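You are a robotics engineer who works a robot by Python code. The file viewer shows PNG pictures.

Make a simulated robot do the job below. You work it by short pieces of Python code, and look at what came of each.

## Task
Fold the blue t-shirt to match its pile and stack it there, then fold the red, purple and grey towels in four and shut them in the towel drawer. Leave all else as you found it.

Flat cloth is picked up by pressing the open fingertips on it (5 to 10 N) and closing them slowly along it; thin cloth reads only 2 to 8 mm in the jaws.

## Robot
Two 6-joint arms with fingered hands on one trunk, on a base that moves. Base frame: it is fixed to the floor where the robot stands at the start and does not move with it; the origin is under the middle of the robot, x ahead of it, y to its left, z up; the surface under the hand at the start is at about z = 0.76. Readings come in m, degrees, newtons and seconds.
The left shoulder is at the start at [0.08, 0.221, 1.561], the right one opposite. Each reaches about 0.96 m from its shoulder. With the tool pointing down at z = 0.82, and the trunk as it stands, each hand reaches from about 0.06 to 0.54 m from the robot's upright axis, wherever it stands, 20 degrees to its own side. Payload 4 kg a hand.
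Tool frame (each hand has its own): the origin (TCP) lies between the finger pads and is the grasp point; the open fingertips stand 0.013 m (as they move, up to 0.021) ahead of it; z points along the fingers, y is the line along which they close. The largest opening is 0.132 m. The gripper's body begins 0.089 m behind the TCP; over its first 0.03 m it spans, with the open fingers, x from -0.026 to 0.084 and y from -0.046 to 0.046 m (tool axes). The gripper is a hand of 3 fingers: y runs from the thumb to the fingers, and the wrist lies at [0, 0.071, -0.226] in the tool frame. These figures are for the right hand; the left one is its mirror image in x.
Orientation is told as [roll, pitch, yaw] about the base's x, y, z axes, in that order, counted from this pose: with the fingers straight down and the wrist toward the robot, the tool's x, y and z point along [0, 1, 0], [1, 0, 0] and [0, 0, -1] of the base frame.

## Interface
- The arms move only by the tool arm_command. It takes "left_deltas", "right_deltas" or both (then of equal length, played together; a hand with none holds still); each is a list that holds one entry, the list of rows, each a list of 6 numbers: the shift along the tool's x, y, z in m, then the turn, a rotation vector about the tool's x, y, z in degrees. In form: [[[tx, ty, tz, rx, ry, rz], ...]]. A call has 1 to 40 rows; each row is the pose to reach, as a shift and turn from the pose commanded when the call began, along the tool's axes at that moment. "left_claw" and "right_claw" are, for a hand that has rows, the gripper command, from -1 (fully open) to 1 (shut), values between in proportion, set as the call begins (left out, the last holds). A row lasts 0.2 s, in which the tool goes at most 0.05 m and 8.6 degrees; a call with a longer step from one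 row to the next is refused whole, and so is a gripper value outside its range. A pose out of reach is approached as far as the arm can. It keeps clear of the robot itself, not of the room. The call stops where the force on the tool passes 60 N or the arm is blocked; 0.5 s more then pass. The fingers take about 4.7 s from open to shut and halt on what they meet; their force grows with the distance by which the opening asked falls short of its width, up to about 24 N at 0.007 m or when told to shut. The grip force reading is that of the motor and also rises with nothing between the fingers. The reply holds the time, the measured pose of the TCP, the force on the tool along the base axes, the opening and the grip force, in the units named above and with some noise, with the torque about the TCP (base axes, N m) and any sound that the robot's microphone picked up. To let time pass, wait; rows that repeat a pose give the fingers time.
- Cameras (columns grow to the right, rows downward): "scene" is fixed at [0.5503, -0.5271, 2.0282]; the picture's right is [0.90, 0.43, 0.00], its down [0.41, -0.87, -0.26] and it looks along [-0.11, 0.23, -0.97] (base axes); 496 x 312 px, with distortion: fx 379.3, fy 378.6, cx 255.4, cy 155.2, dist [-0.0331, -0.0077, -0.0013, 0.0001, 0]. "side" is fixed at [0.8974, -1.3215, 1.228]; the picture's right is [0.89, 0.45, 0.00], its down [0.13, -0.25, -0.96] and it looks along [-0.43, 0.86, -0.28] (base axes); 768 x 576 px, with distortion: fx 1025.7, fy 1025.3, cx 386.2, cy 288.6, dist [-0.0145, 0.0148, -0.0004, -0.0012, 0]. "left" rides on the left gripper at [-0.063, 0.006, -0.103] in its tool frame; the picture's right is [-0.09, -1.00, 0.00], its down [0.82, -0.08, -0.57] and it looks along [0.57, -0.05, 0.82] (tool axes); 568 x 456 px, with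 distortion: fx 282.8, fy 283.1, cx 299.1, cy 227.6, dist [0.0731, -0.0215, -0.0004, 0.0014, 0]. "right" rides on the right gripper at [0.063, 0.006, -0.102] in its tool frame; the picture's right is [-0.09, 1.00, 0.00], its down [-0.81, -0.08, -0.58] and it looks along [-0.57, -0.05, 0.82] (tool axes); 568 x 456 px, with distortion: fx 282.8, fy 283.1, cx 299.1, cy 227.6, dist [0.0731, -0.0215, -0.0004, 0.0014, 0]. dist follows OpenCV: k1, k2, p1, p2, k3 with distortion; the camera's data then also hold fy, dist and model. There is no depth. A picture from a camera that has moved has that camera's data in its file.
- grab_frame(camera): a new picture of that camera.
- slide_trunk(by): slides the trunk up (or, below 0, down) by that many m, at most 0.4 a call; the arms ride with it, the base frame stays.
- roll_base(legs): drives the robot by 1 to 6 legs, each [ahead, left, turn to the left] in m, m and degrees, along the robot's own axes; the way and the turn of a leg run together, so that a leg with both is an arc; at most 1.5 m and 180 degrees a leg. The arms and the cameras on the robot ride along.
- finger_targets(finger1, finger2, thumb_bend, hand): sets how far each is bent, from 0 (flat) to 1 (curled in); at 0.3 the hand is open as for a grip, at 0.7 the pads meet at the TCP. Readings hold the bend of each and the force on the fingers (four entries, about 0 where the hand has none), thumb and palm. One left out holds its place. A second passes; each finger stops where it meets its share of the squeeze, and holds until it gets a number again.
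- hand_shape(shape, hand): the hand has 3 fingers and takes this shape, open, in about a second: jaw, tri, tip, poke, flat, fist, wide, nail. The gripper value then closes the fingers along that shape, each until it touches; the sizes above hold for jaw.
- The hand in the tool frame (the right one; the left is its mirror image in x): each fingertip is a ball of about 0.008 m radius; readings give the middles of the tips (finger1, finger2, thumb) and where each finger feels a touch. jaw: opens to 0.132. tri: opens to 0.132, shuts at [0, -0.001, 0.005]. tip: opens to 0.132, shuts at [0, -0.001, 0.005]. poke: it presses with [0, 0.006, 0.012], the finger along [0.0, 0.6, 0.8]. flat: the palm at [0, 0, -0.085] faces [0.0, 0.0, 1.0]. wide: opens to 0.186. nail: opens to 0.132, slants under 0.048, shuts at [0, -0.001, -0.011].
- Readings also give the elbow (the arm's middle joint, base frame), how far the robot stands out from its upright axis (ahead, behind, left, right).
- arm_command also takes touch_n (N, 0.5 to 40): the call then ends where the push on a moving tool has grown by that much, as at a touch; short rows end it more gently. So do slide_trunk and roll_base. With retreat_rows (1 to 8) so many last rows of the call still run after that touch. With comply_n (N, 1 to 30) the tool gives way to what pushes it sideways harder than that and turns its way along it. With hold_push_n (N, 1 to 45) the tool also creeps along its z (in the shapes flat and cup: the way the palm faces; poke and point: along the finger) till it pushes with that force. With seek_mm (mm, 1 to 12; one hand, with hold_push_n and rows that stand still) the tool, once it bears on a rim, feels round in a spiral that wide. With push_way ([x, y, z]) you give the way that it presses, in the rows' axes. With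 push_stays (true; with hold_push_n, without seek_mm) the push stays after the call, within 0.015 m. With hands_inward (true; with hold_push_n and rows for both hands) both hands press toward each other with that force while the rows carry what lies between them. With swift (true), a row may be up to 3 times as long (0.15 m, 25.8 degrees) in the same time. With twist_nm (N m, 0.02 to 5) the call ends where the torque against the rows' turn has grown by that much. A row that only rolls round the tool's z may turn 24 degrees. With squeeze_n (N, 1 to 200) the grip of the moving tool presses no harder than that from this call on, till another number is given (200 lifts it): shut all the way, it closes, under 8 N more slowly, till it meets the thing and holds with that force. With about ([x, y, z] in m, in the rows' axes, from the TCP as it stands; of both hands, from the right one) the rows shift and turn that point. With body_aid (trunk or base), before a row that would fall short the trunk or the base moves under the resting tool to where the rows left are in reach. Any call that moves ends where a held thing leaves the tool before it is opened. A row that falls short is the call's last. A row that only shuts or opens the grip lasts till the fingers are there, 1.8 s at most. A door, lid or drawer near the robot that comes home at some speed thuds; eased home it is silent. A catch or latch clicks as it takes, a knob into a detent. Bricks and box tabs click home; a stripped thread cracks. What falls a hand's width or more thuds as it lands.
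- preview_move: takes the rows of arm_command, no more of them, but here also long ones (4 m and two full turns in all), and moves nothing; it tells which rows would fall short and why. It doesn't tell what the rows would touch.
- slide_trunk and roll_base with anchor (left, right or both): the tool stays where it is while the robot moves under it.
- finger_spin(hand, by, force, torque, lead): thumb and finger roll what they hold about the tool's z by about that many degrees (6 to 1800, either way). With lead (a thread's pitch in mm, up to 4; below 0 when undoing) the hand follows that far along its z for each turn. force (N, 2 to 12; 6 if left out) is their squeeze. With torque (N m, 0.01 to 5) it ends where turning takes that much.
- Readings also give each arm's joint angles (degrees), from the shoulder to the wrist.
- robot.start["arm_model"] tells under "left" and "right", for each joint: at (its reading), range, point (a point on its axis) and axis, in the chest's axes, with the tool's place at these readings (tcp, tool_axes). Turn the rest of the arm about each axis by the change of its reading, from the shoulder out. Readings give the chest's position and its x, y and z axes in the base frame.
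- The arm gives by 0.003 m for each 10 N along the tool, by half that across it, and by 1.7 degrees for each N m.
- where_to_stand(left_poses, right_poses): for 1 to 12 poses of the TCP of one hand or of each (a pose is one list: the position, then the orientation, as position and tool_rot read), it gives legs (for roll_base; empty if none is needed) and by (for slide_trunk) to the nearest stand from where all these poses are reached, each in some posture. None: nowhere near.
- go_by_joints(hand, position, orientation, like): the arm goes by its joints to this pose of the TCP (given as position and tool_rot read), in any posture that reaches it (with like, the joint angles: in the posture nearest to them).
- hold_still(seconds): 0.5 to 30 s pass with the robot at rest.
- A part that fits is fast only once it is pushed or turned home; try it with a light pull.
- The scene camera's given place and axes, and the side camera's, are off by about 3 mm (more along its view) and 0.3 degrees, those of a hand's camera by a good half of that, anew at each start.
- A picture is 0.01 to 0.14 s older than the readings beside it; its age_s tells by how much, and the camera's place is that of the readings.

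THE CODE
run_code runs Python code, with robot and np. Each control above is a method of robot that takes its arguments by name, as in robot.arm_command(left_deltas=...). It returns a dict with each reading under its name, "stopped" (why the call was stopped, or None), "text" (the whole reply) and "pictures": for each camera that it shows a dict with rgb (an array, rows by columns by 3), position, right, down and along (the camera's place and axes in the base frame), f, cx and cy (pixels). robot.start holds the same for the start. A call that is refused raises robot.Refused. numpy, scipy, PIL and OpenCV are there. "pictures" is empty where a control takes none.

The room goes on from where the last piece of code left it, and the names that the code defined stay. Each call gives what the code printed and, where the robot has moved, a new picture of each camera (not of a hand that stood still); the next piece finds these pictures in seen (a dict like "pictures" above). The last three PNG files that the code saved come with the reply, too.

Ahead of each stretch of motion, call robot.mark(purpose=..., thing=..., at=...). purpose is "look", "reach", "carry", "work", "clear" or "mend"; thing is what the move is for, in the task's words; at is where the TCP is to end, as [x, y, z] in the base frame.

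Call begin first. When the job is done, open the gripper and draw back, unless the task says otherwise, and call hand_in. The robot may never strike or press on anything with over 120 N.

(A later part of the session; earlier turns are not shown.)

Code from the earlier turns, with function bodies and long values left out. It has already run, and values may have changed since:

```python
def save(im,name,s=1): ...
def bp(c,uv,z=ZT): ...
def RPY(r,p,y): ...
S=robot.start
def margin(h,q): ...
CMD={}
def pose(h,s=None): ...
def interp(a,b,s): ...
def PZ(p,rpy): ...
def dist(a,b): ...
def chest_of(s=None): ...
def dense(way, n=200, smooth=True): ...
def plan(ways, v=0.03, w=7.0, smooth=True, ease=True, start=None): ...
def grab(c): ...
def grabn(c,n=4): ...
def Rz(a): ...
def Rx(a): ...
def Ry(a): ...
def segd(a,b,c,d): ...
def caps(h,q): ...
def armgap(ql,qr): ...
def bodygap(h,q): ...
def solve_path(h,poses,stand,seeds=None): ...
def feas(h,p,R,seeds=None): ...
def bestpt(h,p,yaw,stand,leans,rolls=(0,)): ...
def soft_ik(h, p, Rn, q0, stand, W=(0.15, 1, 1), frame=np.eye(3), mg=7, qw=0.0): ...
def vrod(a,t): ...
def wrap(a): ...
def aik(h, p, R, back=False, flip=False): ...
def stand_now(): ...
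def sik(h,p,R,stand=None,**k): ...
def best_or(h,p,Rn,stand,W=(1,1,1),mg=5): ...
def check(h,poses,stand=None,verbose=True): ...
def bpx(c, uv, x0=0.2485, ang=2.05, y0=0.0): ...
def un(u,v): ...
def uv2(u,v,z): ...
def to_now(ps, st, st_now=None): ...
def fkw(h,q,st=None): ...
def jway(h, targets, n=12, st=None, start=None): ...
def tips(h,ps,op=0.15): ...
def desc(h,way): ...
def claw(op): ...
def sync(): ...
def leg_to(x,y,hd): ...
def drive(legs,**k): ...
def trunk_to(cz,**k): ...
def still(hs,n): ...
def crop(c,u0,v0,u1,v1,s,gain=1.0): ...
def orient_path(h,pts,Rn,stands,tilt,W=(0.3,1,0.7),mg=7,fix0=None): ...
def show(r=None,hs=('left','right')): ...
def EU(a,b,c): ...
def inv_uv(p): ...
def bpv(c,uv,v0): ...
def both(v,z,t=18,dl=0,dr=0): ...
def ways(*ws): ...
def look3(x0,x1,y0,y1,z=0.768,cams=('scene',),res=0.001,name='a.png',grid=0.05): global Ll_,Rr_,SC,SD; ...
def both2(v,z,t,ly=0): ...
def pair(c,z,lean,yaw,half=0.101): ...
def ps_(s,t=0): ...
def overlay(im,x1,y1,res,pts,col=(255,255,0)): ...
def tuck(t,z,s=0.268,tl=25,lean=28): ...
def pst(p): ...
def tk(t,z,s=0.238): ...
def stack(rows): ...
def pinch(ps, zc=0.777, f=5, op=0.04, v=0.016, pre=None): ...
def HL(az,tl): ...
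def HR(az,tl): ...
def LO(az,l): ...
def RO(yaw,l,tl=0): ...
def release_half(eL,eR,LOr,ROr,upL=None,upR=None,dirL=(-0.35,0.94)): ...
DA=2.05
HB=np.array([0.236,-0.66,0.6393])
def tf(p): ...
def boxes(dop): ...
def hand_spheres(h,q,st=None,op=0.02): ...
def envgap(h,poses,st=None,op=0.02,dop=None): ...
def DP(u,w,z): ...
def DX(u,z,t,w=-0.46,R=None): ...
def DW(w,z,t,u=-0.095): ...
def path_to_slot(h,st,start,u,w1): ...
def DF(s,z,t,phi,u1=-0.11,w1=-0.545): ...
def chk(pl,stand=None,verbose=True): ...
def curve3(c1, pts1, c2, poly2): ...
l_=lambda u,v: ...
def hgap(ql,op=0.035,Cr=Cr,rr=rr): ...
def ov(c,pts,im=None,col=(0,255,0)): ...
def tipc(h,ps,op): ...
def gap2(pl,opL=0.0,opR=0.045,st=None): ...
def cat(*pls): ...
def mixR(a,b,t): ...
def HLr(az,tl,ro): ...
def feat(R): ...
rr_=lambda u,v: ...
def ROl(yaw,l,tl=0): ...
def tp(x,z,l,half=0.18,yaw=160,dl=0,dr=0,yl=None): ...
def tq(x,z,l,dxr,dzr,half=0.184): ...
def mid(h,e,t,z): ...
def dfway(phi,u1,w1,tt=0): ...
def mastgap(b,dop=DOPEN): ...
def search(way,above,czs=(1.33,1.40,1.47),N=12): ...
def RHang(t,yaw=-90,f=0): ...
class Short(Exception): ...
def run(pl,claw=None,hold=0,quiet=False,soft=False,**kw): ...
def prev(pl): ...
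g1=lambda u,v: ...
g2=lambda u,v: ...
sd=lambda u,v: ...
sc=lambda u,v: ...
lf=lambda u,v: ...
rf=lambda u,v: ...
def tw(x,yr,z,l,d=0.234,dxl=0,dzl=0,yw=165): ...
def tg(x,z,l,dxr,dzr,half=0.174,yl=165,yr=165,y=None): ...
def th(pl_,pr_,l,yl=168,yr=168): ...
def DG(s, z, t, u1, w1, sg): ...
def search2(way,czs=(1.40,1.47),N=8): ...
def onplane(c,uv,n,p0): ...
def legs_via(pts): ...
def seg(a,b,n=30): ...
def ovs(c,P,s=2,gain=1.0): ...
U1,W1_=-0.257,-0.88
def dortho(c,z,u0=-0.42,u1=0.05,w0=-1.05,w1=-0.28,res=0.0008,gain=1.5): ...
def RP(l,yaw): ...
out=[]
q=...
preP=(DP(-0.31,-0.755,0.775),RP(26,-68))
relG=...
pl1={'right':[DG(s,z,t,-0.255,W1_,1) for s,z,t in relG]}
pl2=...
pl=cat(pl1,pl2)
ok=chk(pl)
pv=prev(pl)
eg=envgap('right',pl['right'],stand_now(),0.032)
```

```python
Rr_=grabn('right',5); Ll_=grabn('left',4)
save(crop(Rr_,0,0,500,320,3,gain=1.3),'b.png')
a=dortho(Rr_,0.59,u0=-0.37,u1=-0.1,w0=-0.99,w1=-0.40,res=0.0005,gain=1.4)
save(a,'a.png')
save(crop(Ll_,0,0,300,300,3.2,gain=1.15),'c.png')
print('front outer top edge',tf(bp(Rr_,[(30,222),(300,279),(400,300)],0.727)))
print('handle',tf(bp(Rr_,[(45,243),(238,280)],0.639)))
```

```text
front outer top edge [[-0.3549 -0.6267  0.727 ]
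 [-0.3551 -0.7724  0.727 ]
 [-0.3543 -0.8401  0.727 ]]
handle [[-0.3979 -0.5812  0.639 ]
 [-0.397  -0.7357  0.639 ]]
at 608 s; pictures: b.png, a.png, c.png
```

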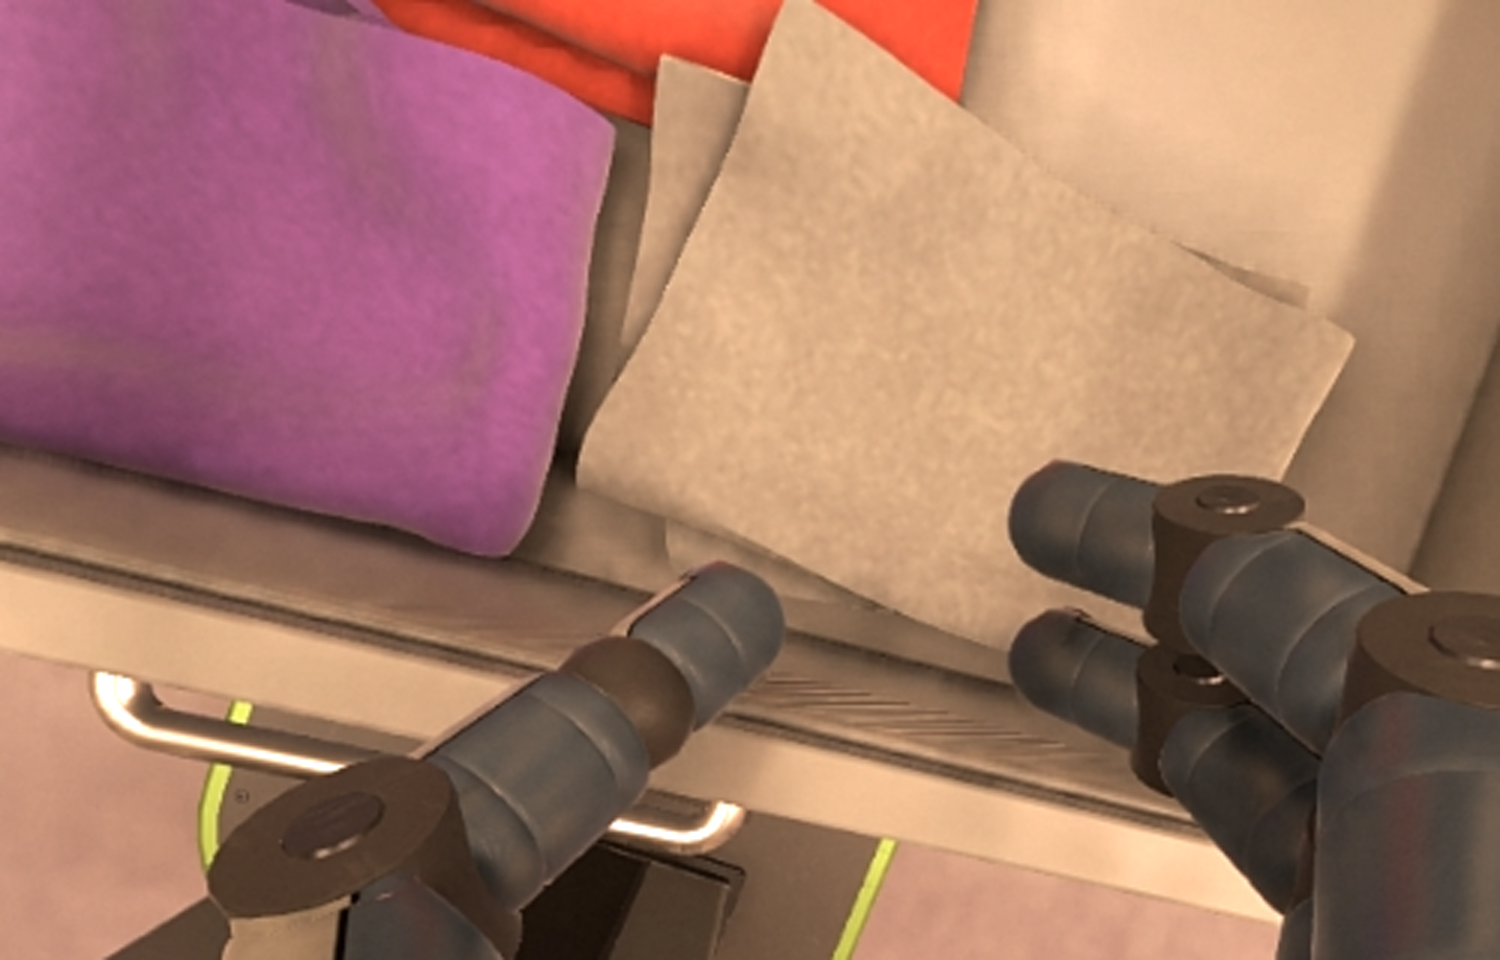

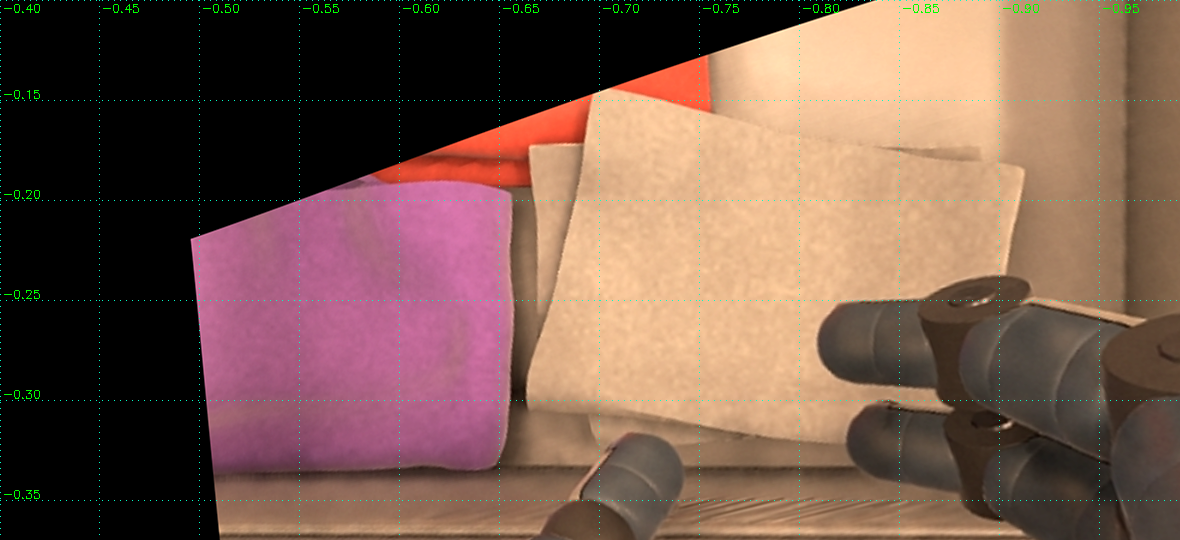

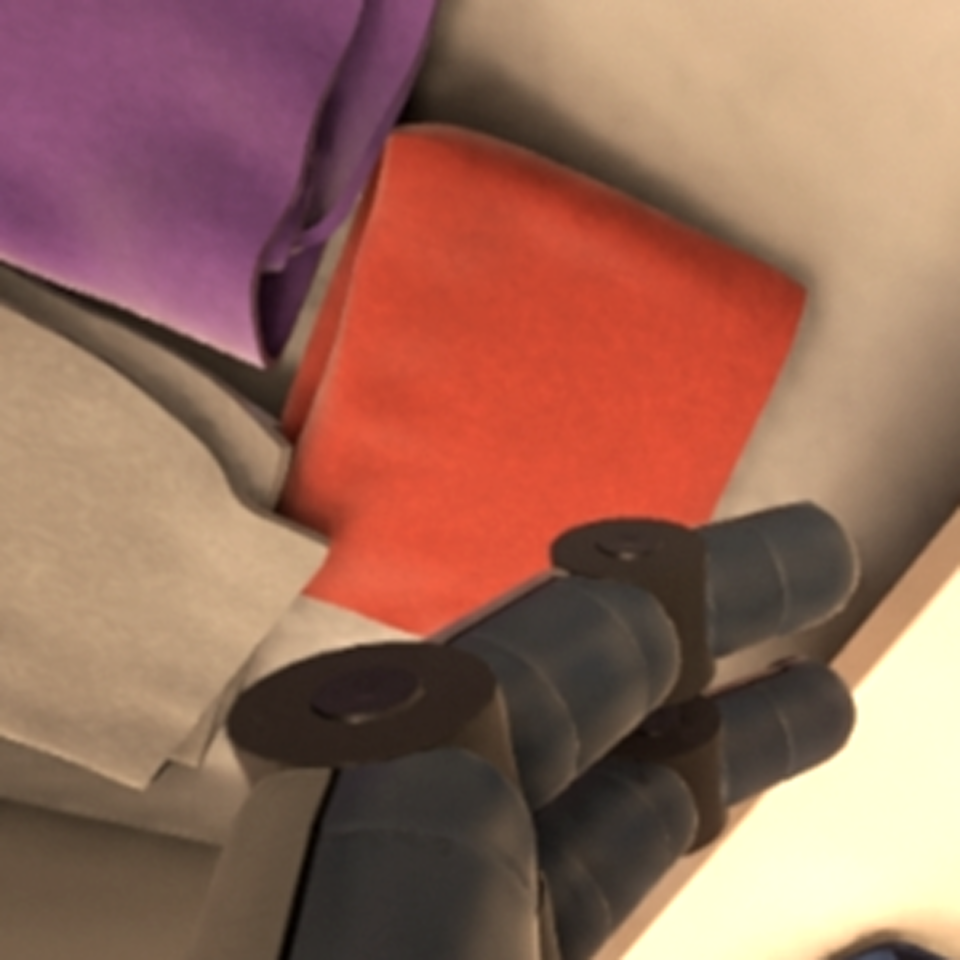

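```python
b=S['robot x, y, heading']; d=-0.095*(Rz(DA)@np.array([1.,0,0]))
sn=stand_now(); stb=(sn[0]+d[0],sn[1]+d[1],sn[2],sn[3])
def PP(u,z=0.682,w=-0.76):
    f=np.clip((u+0.39)/0.376,0,1); return (DP(u,w,z),RP(32+22*f,-68))
wayP=[(DP(-0.405,-0.757,0.735),RP(29,-68)),(DP(-0.397,-0.76,0.69),RP(32,-68))]+[PP(u) for u in (-0.37,-0.30,-0.2,-0.1,-0.035,-0.005)]
q,m=sik('right',np.array([p for p,R in wayP]),np.array([R for p,R in wayP]),stb)
for x,mm in zip(q,m): print(x.round(0),round(mm),round(bodygap('right',x),3))
for u in (-0.376,-0.1,-0.014): 
    print(u,envgap('right',[PP(u)],stb,0.0,dop=-(u+0.021)))
```

```text
[-49. -41. 102.  38. -34.  73.] 25 0.091
[-48. -37.  91.  46. -26.  62.] 29 0.096
[-37. -34.  87.  50. -32.  49.] 32 0.12
[-25. -27.  83.  52. -38.  37.] 39 0.113
[-18. -15.  73.  55. -40.  27.] 51 0.106
[-15.  -1.  57.  62. -37.  14.] 35 0.137
[-14.  11.  39.  74. -34.  -2.] 17 0.184
[-13.  20.  23.  85. -33. -16.] 1 0.226
-0.376 {'top': (0.356, 0), 'front': (-0.002, 0), 'wallL': (0.371, 0), 'wallR': (0.168, 0), 'floor': (0.106, 0), 'pile': (0.39, 0)}
-0.1 {'top': (0.087, 0), 'front': (-0.0, 0), 'wallL': (0.371, 0), 'wallR': (0.173, 0), 'floor': (0.104, 0), 'pile': (0.129, 0)}
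-0.014 {'top': (0.017, 0), 'front': (0.001, 0), 'wallL': (0.372, 0), 'wallR': (0.174, 0), 'floor': (0.103, 0), 'pile': (0.055, 0)}
at 608 s; pictures: none, as the robot has not moved
```

```python
d=-0.075*(Rz(DA)@np.array([1.,0,0])); stb=(sn[0]+d[0],sn[1]+d[1],sn[2],sn[3])
def PP(u,z=0.688,w=-0.765):
    f=np.clip((u+0.39)/0.376,0,1); return (DP(u,w,z),RP(30+22*f,-68))
wayP=[(DP(-0.397,-0.761,0.74),RP(28,-68)),(DP(-0.394,-0.765,0.697),RP(30,-68))]+[PP(u) for u in (-0.372,-0.30,-0.2,-0.1,-0.035,-0.003)]
q,m=sik('right',np.array([p for p,R in wayP]),np.array([R for p,R in wayP]),stb)
for x,mm in zip(q,m): print(x.round(0),round(mm),round(bodygap('right',x),3))
print(envgap('right',[PP(-0.012)],stb,0.0,dop=-0.007))
if m.min()>8 and min(bodygap('right',x) for x in q)>0.05:
    robot.mark(purpose='reach',thing='towel drawer front',at=[float(v) for v in PP(-0.376)[0]])
    r=drive([leg_to(b[0]+d[0],b[1]+d[1],b[2])]); show(r)
    print(tf(pose('right')[0][None]))
    plD=plan({'right':wayP[:2]+[PP(-0.382)]},v=0.014,w=4)
    print(chk(plD)); prev(plD)
```

```text
[-51. -43. 104.  36. -33.  77.] 23 0.087
[-51. -39.  93.  44. -26.  68.] 27 0.09
[-40. -36.  90.  49. -32.  54.] 30 0.11
[-25. -29.  86.  50. -40.  39.] 37 0.113
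[-17. -18.  77.  52. -42.  30.] 48 0.102
[-14.  -5.  63.  57. -40.  20.] 41 0.125
[-13.   5.  49.  65. -37.   8.] 27 0.162
[-13.  12.  39.  71. -36.   1.] 17 0.191
{'top': (0.014, 0), 'front': (-0.002, 0), 'wallL': (0.376, 0), 'wallR': (0.168, 0), 'floor': (0.108, 0), 'pile': (0.049, 0)}
t 609.9 stopped  base [-0.2972, -0.6621, -5.1] cz 1.4503
  left [0.1157, -0.4639, 0.893] [9.1, 10.5, -145.0] F [1.0, -0.2, 0.3] T [0.01, 0.14, 0.03] open 0.0296 gf 0.0 q [-10, -27, 123, -37, -59, -119]
  right [-0.1091, -0.7666, 0.7742] [24.3, -9.2, -68.0] F [0.7, -0.1, 0.2] T [0.0, 0.12, 0.0] open 0.0324 gf 0.1 q [-48, -43, 111, 34, -42, 79]
[[-0.3848 -0.7533  0.7742]]
right margin 22.5 (row 1/9) jump 7.2 body 0.09 worst q [-49. -44. 108.  36. -38.  77.] end [-44. -37.  91.  48. -30.  58.]
  arm gap 0.224 body 0.086 first step 3
True
preview: every row is in reach
right fingertips at the last pose, as now bent (base frame): [[-0.085, -0.795, 0.694], [-0.104, -0.805, 0.683], [-0.113, -0.755, 0.68]]
at 610 s; pictures: scene, right, left, side
```

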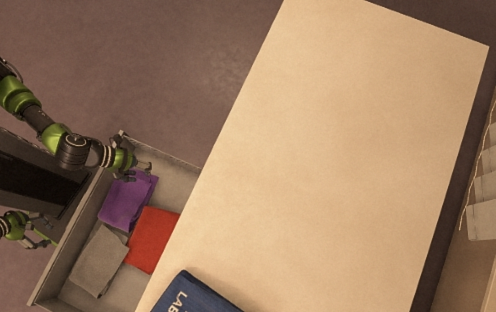

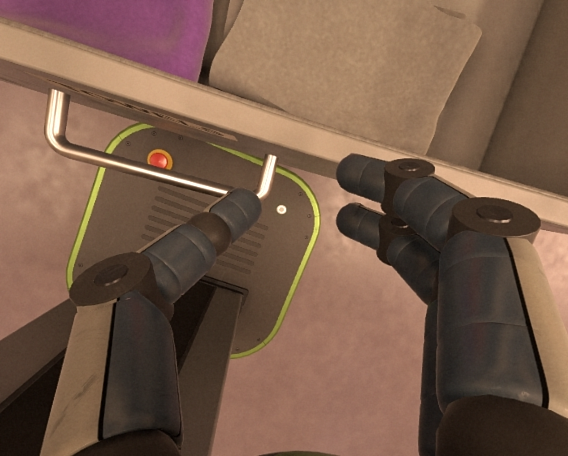

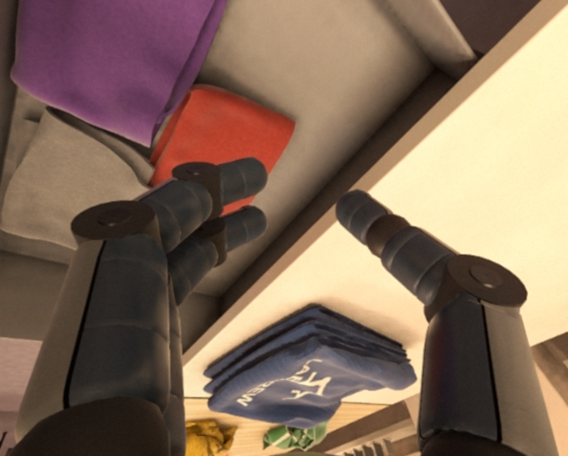

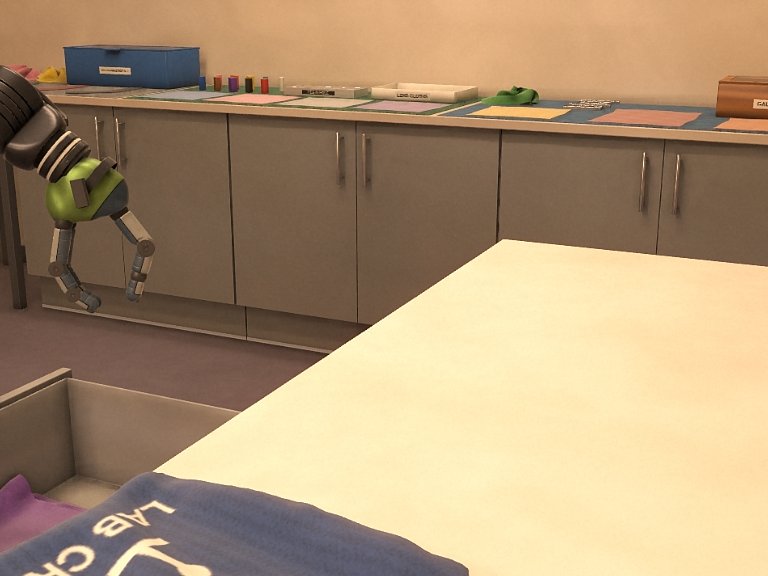

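```python
plD=plan({'right':wayP[:2]+[PP(-0.384)]},v=0.014,w=4)
steps=[0.004,0.004,0.005,0.008,0.012,0.016]+[0.02]*13+[0.015,0.01,0.005]
us=-0.384+np.cumsum(steps); print(us[-1])
pl=cat(plD,{'right':[PP(u) for u in us]})
ok=chk(pl); print(ok,len(pl['right'])); pv=prev(pl)
if ok and 'every row is in reach' in pv['text']:
    robot.mark(purpose='work',thing='towel drawer',at=[float(v) for v in PP(-0.012)[0]])
    r=run(pl,claw={'right':1},quiet=True,soft=True); show(r); print(tf(pose('right')[0][None]),S['right_fingertips']); print(r['text'][-400:])
```

```text
-0.044999999999999984
right margin 22.5 (row 1/31) jump 6.2 body 0.09 worst q [-48. -44. 108.  36. -38.  77.] end [-13.   3.  52.  64. -38.  11.]
  arm gap 0.224 body 0.086 first step 3
True 31
preview: every row is in reach
right fingertips at the last pose, as now bent (base frame): [[0.248, -0.783, 0.701], [0.235, -0.792, 0.684], [0.227, -0.743, 0.679]]
!! off target right (np.float64(0.012415785340555121), np.float64(0.8944524264888747))
  * right_touch [[0.015, 0.0006, 0.0064], None, None]
t 616.8 stopped  base [-0.2972, -0.6621, -5.1] cz 1.4503
  left [0.1143, -0.4641, 0.8937] [9.1, 10.6, -144.9] F [1.4, -0.8, 0.0] T [0.1, 0.2, 0.05] open 0.0296 gf 0.1 q [-10, -27, 123, -37, -59, -119]
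  right [0.2192, -0.7676, 0.6841] [47.3, -16.4, -72.8] F [-17.6, -4.0, -5.7] T [-0.08, -0.09, -0.1] open 0.0027 gf 3.0 q [-14, 2, 54, 63, -38, 12]
[[-0.0567 -0.7661  0.6841]] [[0.0122, -0.0013, 0.0008], [-0.0115, 0.0043, 0.0032], [0.0, -0.0076, 0.0024]]
3.5, 1.7, 0.0, 53.7, 62.7, -38.2, 11.7]
right_elbow: [-0.189, -0.878, 1.077]
right joints allow a turn about the tool's z of: [70.0, -190.0]
trunk travel left (down, up): [-0.703, 0.137]
robot x, y, heading: [-0.2972, -0.6621, -5.1]
stands out: [0.54, 0.29, 0.3, 0.31]
chest position: [-0.2973, -0.6585, 1.4503]
chest axes: [[0.996, -0.0892, 0.0003], [0.0892, 0.996, 0.0005], [-0.0004, -0.0004, 1.0]]
at 617 s; pictures: scene, right, side
```

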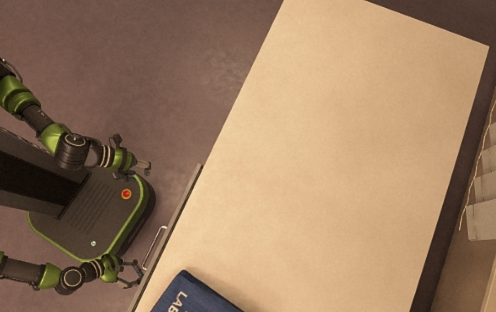

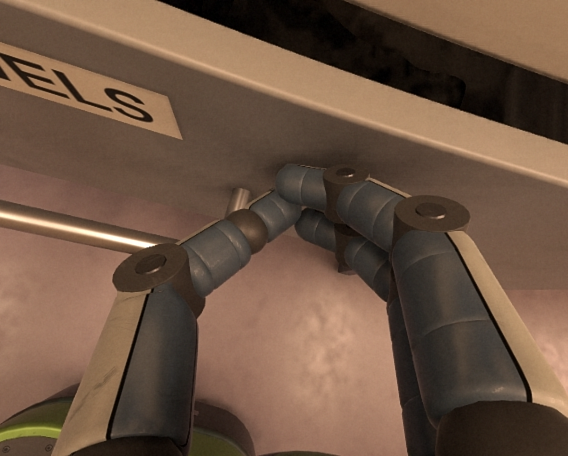

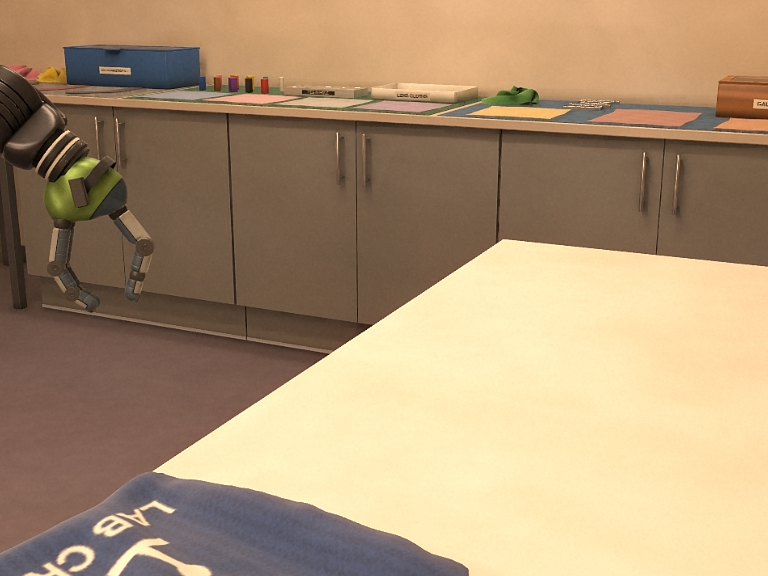

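```python
us=np.arange(-0.04,0.0201,0.005)
pl={'right':[PP(u) for u in us]}
print(chk(pl)); prev(pl)
r=run(pl,quiet=True,touch_n=12); show(r); print(tf(pose('right')[0][None]),tf(CMD['right'][0][None]),S['right_fingertips']); print(r['stopped']); print([l for l in r['text'].split('\n') if 'sound' in l.lower() or 'hear' in l.lower() or 'click' in l.lower()])
```

```text
right margin 6.4 (row 12/13) jump 2.7 body 0.16 worst q [-12.  19.  29.  76. -35.  -5.] end [-12.  19.  29.  76. -35.  -5.]
  arm gap 0.221 body 0.160 first step 4
True
preview: every row is in reach
right fingertips at the last pose, as now bent (base frame): [[0.315, -0.757, 0.702], [0.306, -0.772, 0.684], [0.307, -0.755, 0.69]]
  * right_touch [[0.0149, 0.0005, 0.0049], None, None]
  * heard thud
t 619.8 stopped stopped in row 10 (right hand): the force on the tool changed by as much as was asked; the base [-0.2967, -0.6619, -5.1] cz 1.4505
  left [0.1156, -0.4626, 0.8929] [9.1, 10.5, -144.9] F [1.3, -0.4, 0.6] T [0.05, 0.19, 0.01] open 0.0296 gf 0.1 q [-10, -27, 123, -37, -59, -119]
  right [0.2645, -0.7642, 0.6858] [50.2, -17.0, -73.9] F [-7.9, 0.9, 2.4] T [-0.04, -0.09, -0.08] open 0.0039 gf 3.3 q [-13, 9, 42, 70, -36, 2]
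[[-0.0113 -0.7643  0.6858]] [[-0.0113 -0.7643  0.6858]] [[0.0119, -0.002, -0.0006], [-0.0115, 0.0043, 0.0032], [-0.0002, -0.009, 0.0018]]
stopped in row 10 (right hand): the force on the tool changed by as much as was asked; the commanded pose now lies on the row's line, as far along as the tool got
['heard: thud']
at 620 s; pictures: scene, right, side
```

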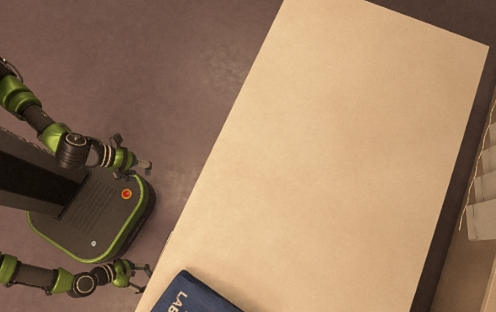

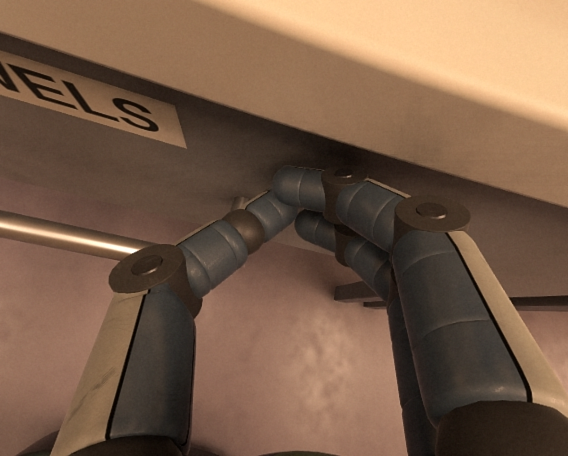

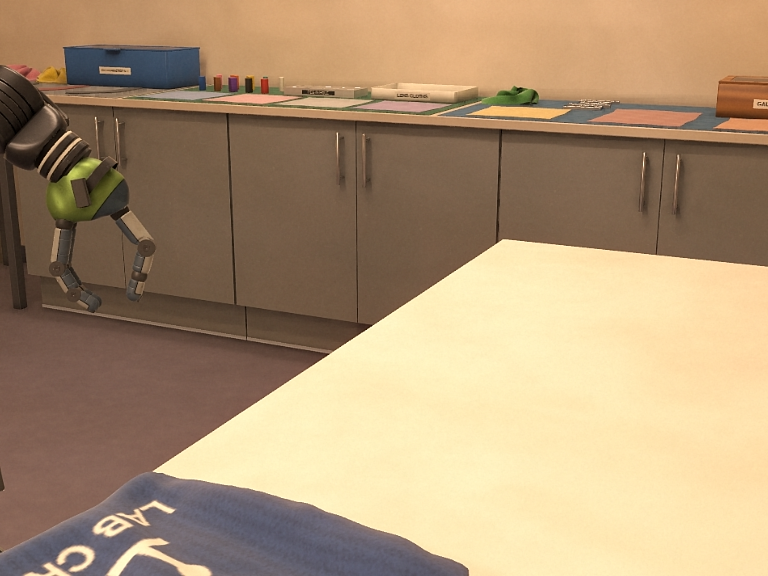

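```python
p,R=CMD['right']; pl_,Rl_=CMD['left']
wr=[(DP(-0.05,-0.765,0.69),R),(DP(-0.12,-0.775,0.725),RP(45,-68)),(DP(-0.2,-0.78,0.80),RP(40,-68))]
pl=plan({'right':wr},v=0.022,w=5)
n=len(pl['right'])
ok=chk(pl); print(ok,n); pv=prev(pl); print(envgap('right',pl['right'][2:],stand_now(),0.06,dop=-0.007))
robot.mark(purpose='clear',thing='towel drawer',at=[float(v) for v in wr[-1][0]])
pl['left']=[(pl_,Rl_)]*n
r=run({h:pl[h] for h in pl},claw={'right':claw(0.08),'left':claw(0.08)},quiet=True); show(r)
SC=grabn('scene',5); Ll_=grabn('left',3); Rr_=grabn('right',3); SD=grabn('side',2)
H=np.array([HB+Rz(DA)@np.array([0,t,0]) for t in np.linspace(-0.07,0.07,8)])
save(ovs(Rr_,H,2,1.3),'a.png'); save(ovs(Ll_,H,2,1.0),'b.png')
```

```text
right margin 21.9 (row 0/12) jump 7.2 body 0.09 worst q [-13.   8.  44.  70. -36.   2.] end [-13. -26. 104.  41. -59.  44.]
  arm gap 0.198 body 0.090 first step 2
True 12
preview: every row is in reach
right fingertips at the last pose, as now bent (base frame): [[0.087, -0.78, 0.809], [0.076, -0.796, 0.793], [0.078, -0.778, 0.798]]
{'top': (0.038, 0), 'front': (0.042, 0), 'wallL': (0.381, 0), 'wallR': (0.181, 0), 'floor': (0.143, 0), 'pile': (0.081, 0)}
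t 622.9 stopped  base [-0.2972, -0.6621, -5.1] cz 1.4503
  left [0.115, -0.4637, 0.8932] [9.1, 10.6, -144.9] F [0.9, -0.2, 0.3] T [0.02, 0.12, 0.01] open 0.0803 gf 0.0 q [-10, -27, 123, -37, -59, -119]
  right [0.0793, -0.7862, 0.8019] [37.8, -14.1, -70.9] F [1.1, 0.3, -0.5] T [-0.01, 0.1, -0.04] open 0.08 gf 0.0 q [-14, -26, 105, 40, -59, 46]
at 623 s; pictures: scene, right, left, side, a.png, b.png
```

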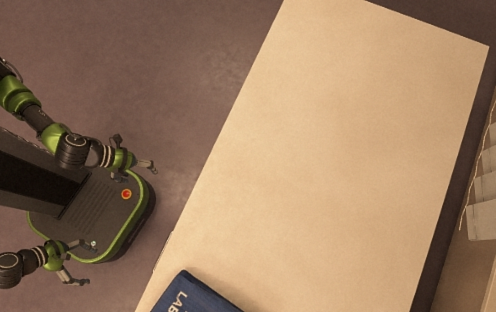

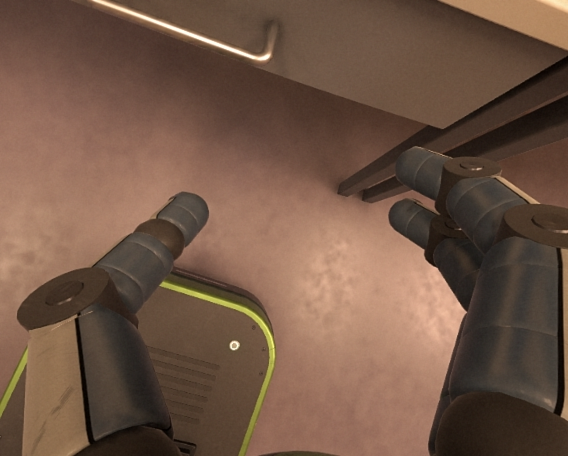

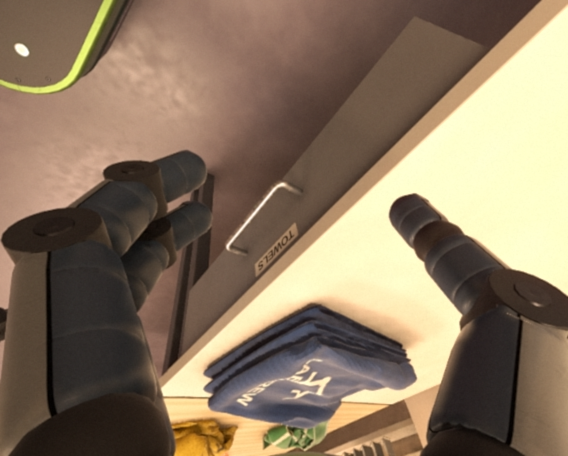

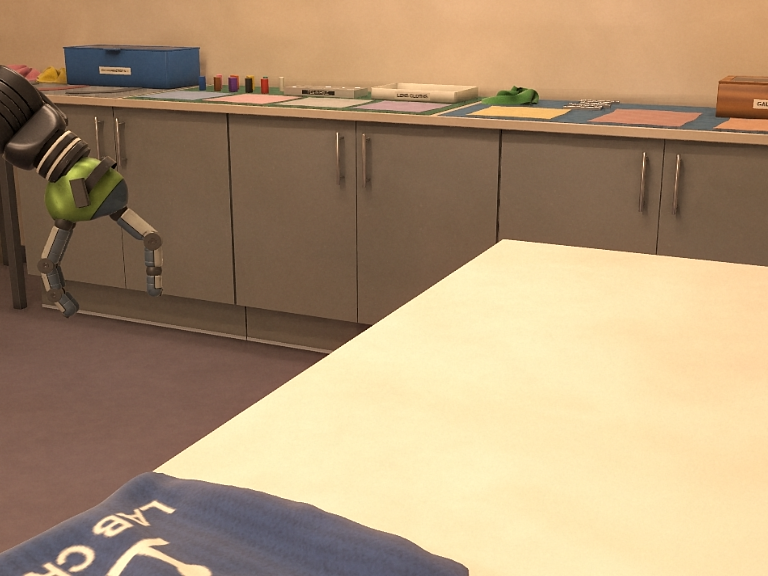

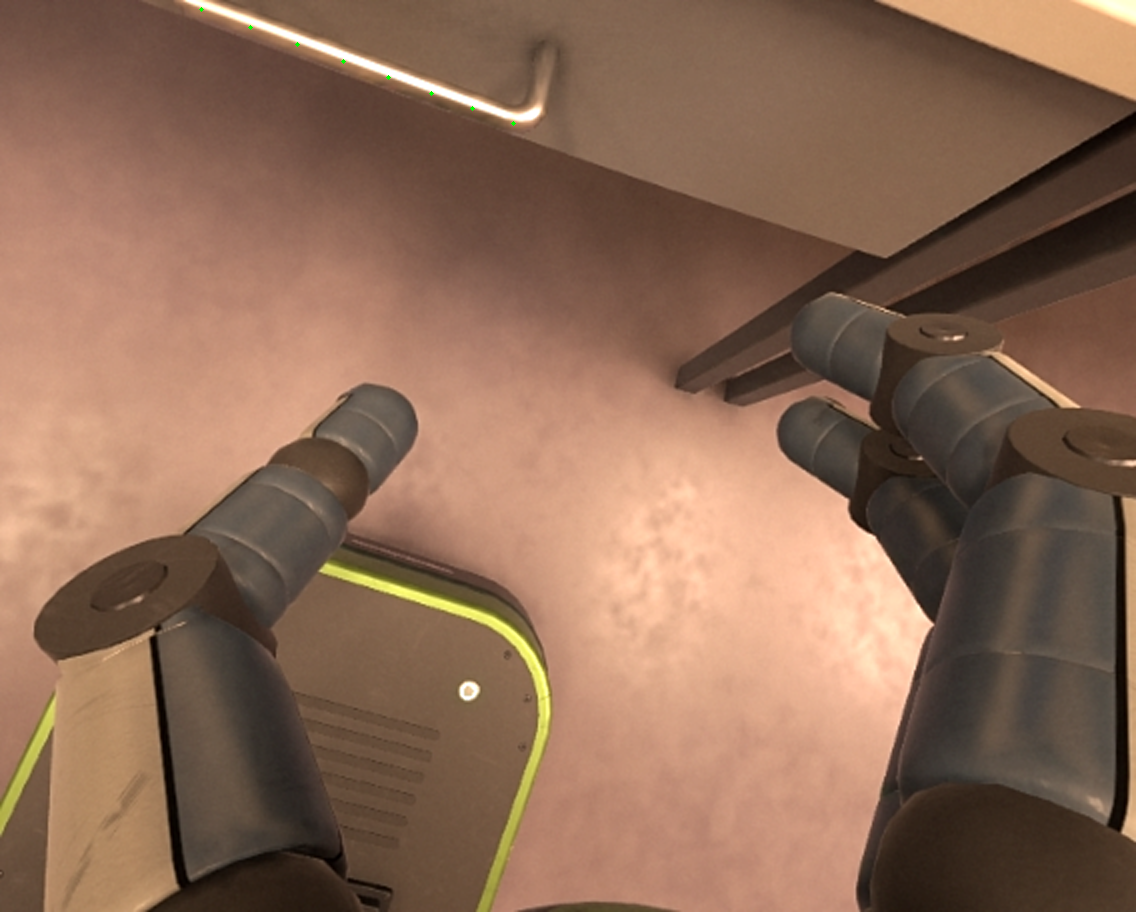

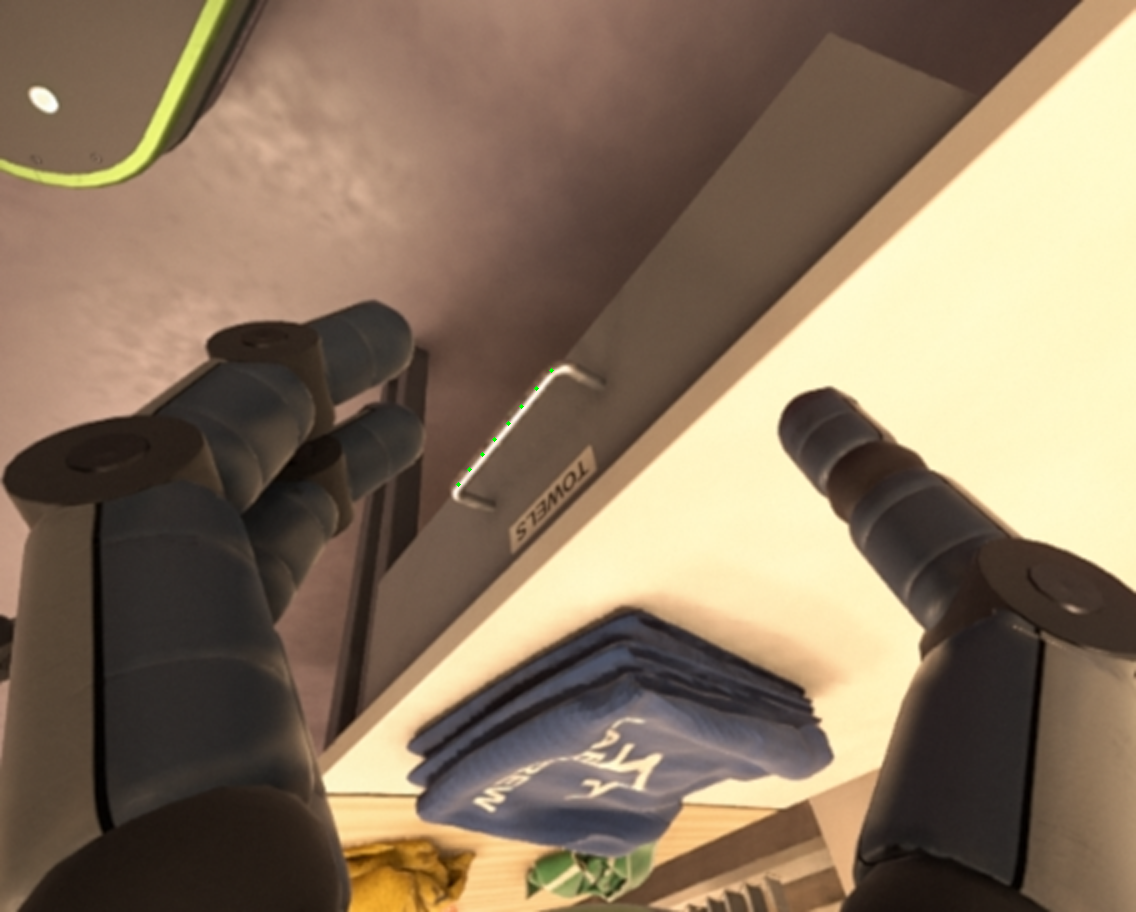

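Request:
hand_in()

```text
Handed in.
```

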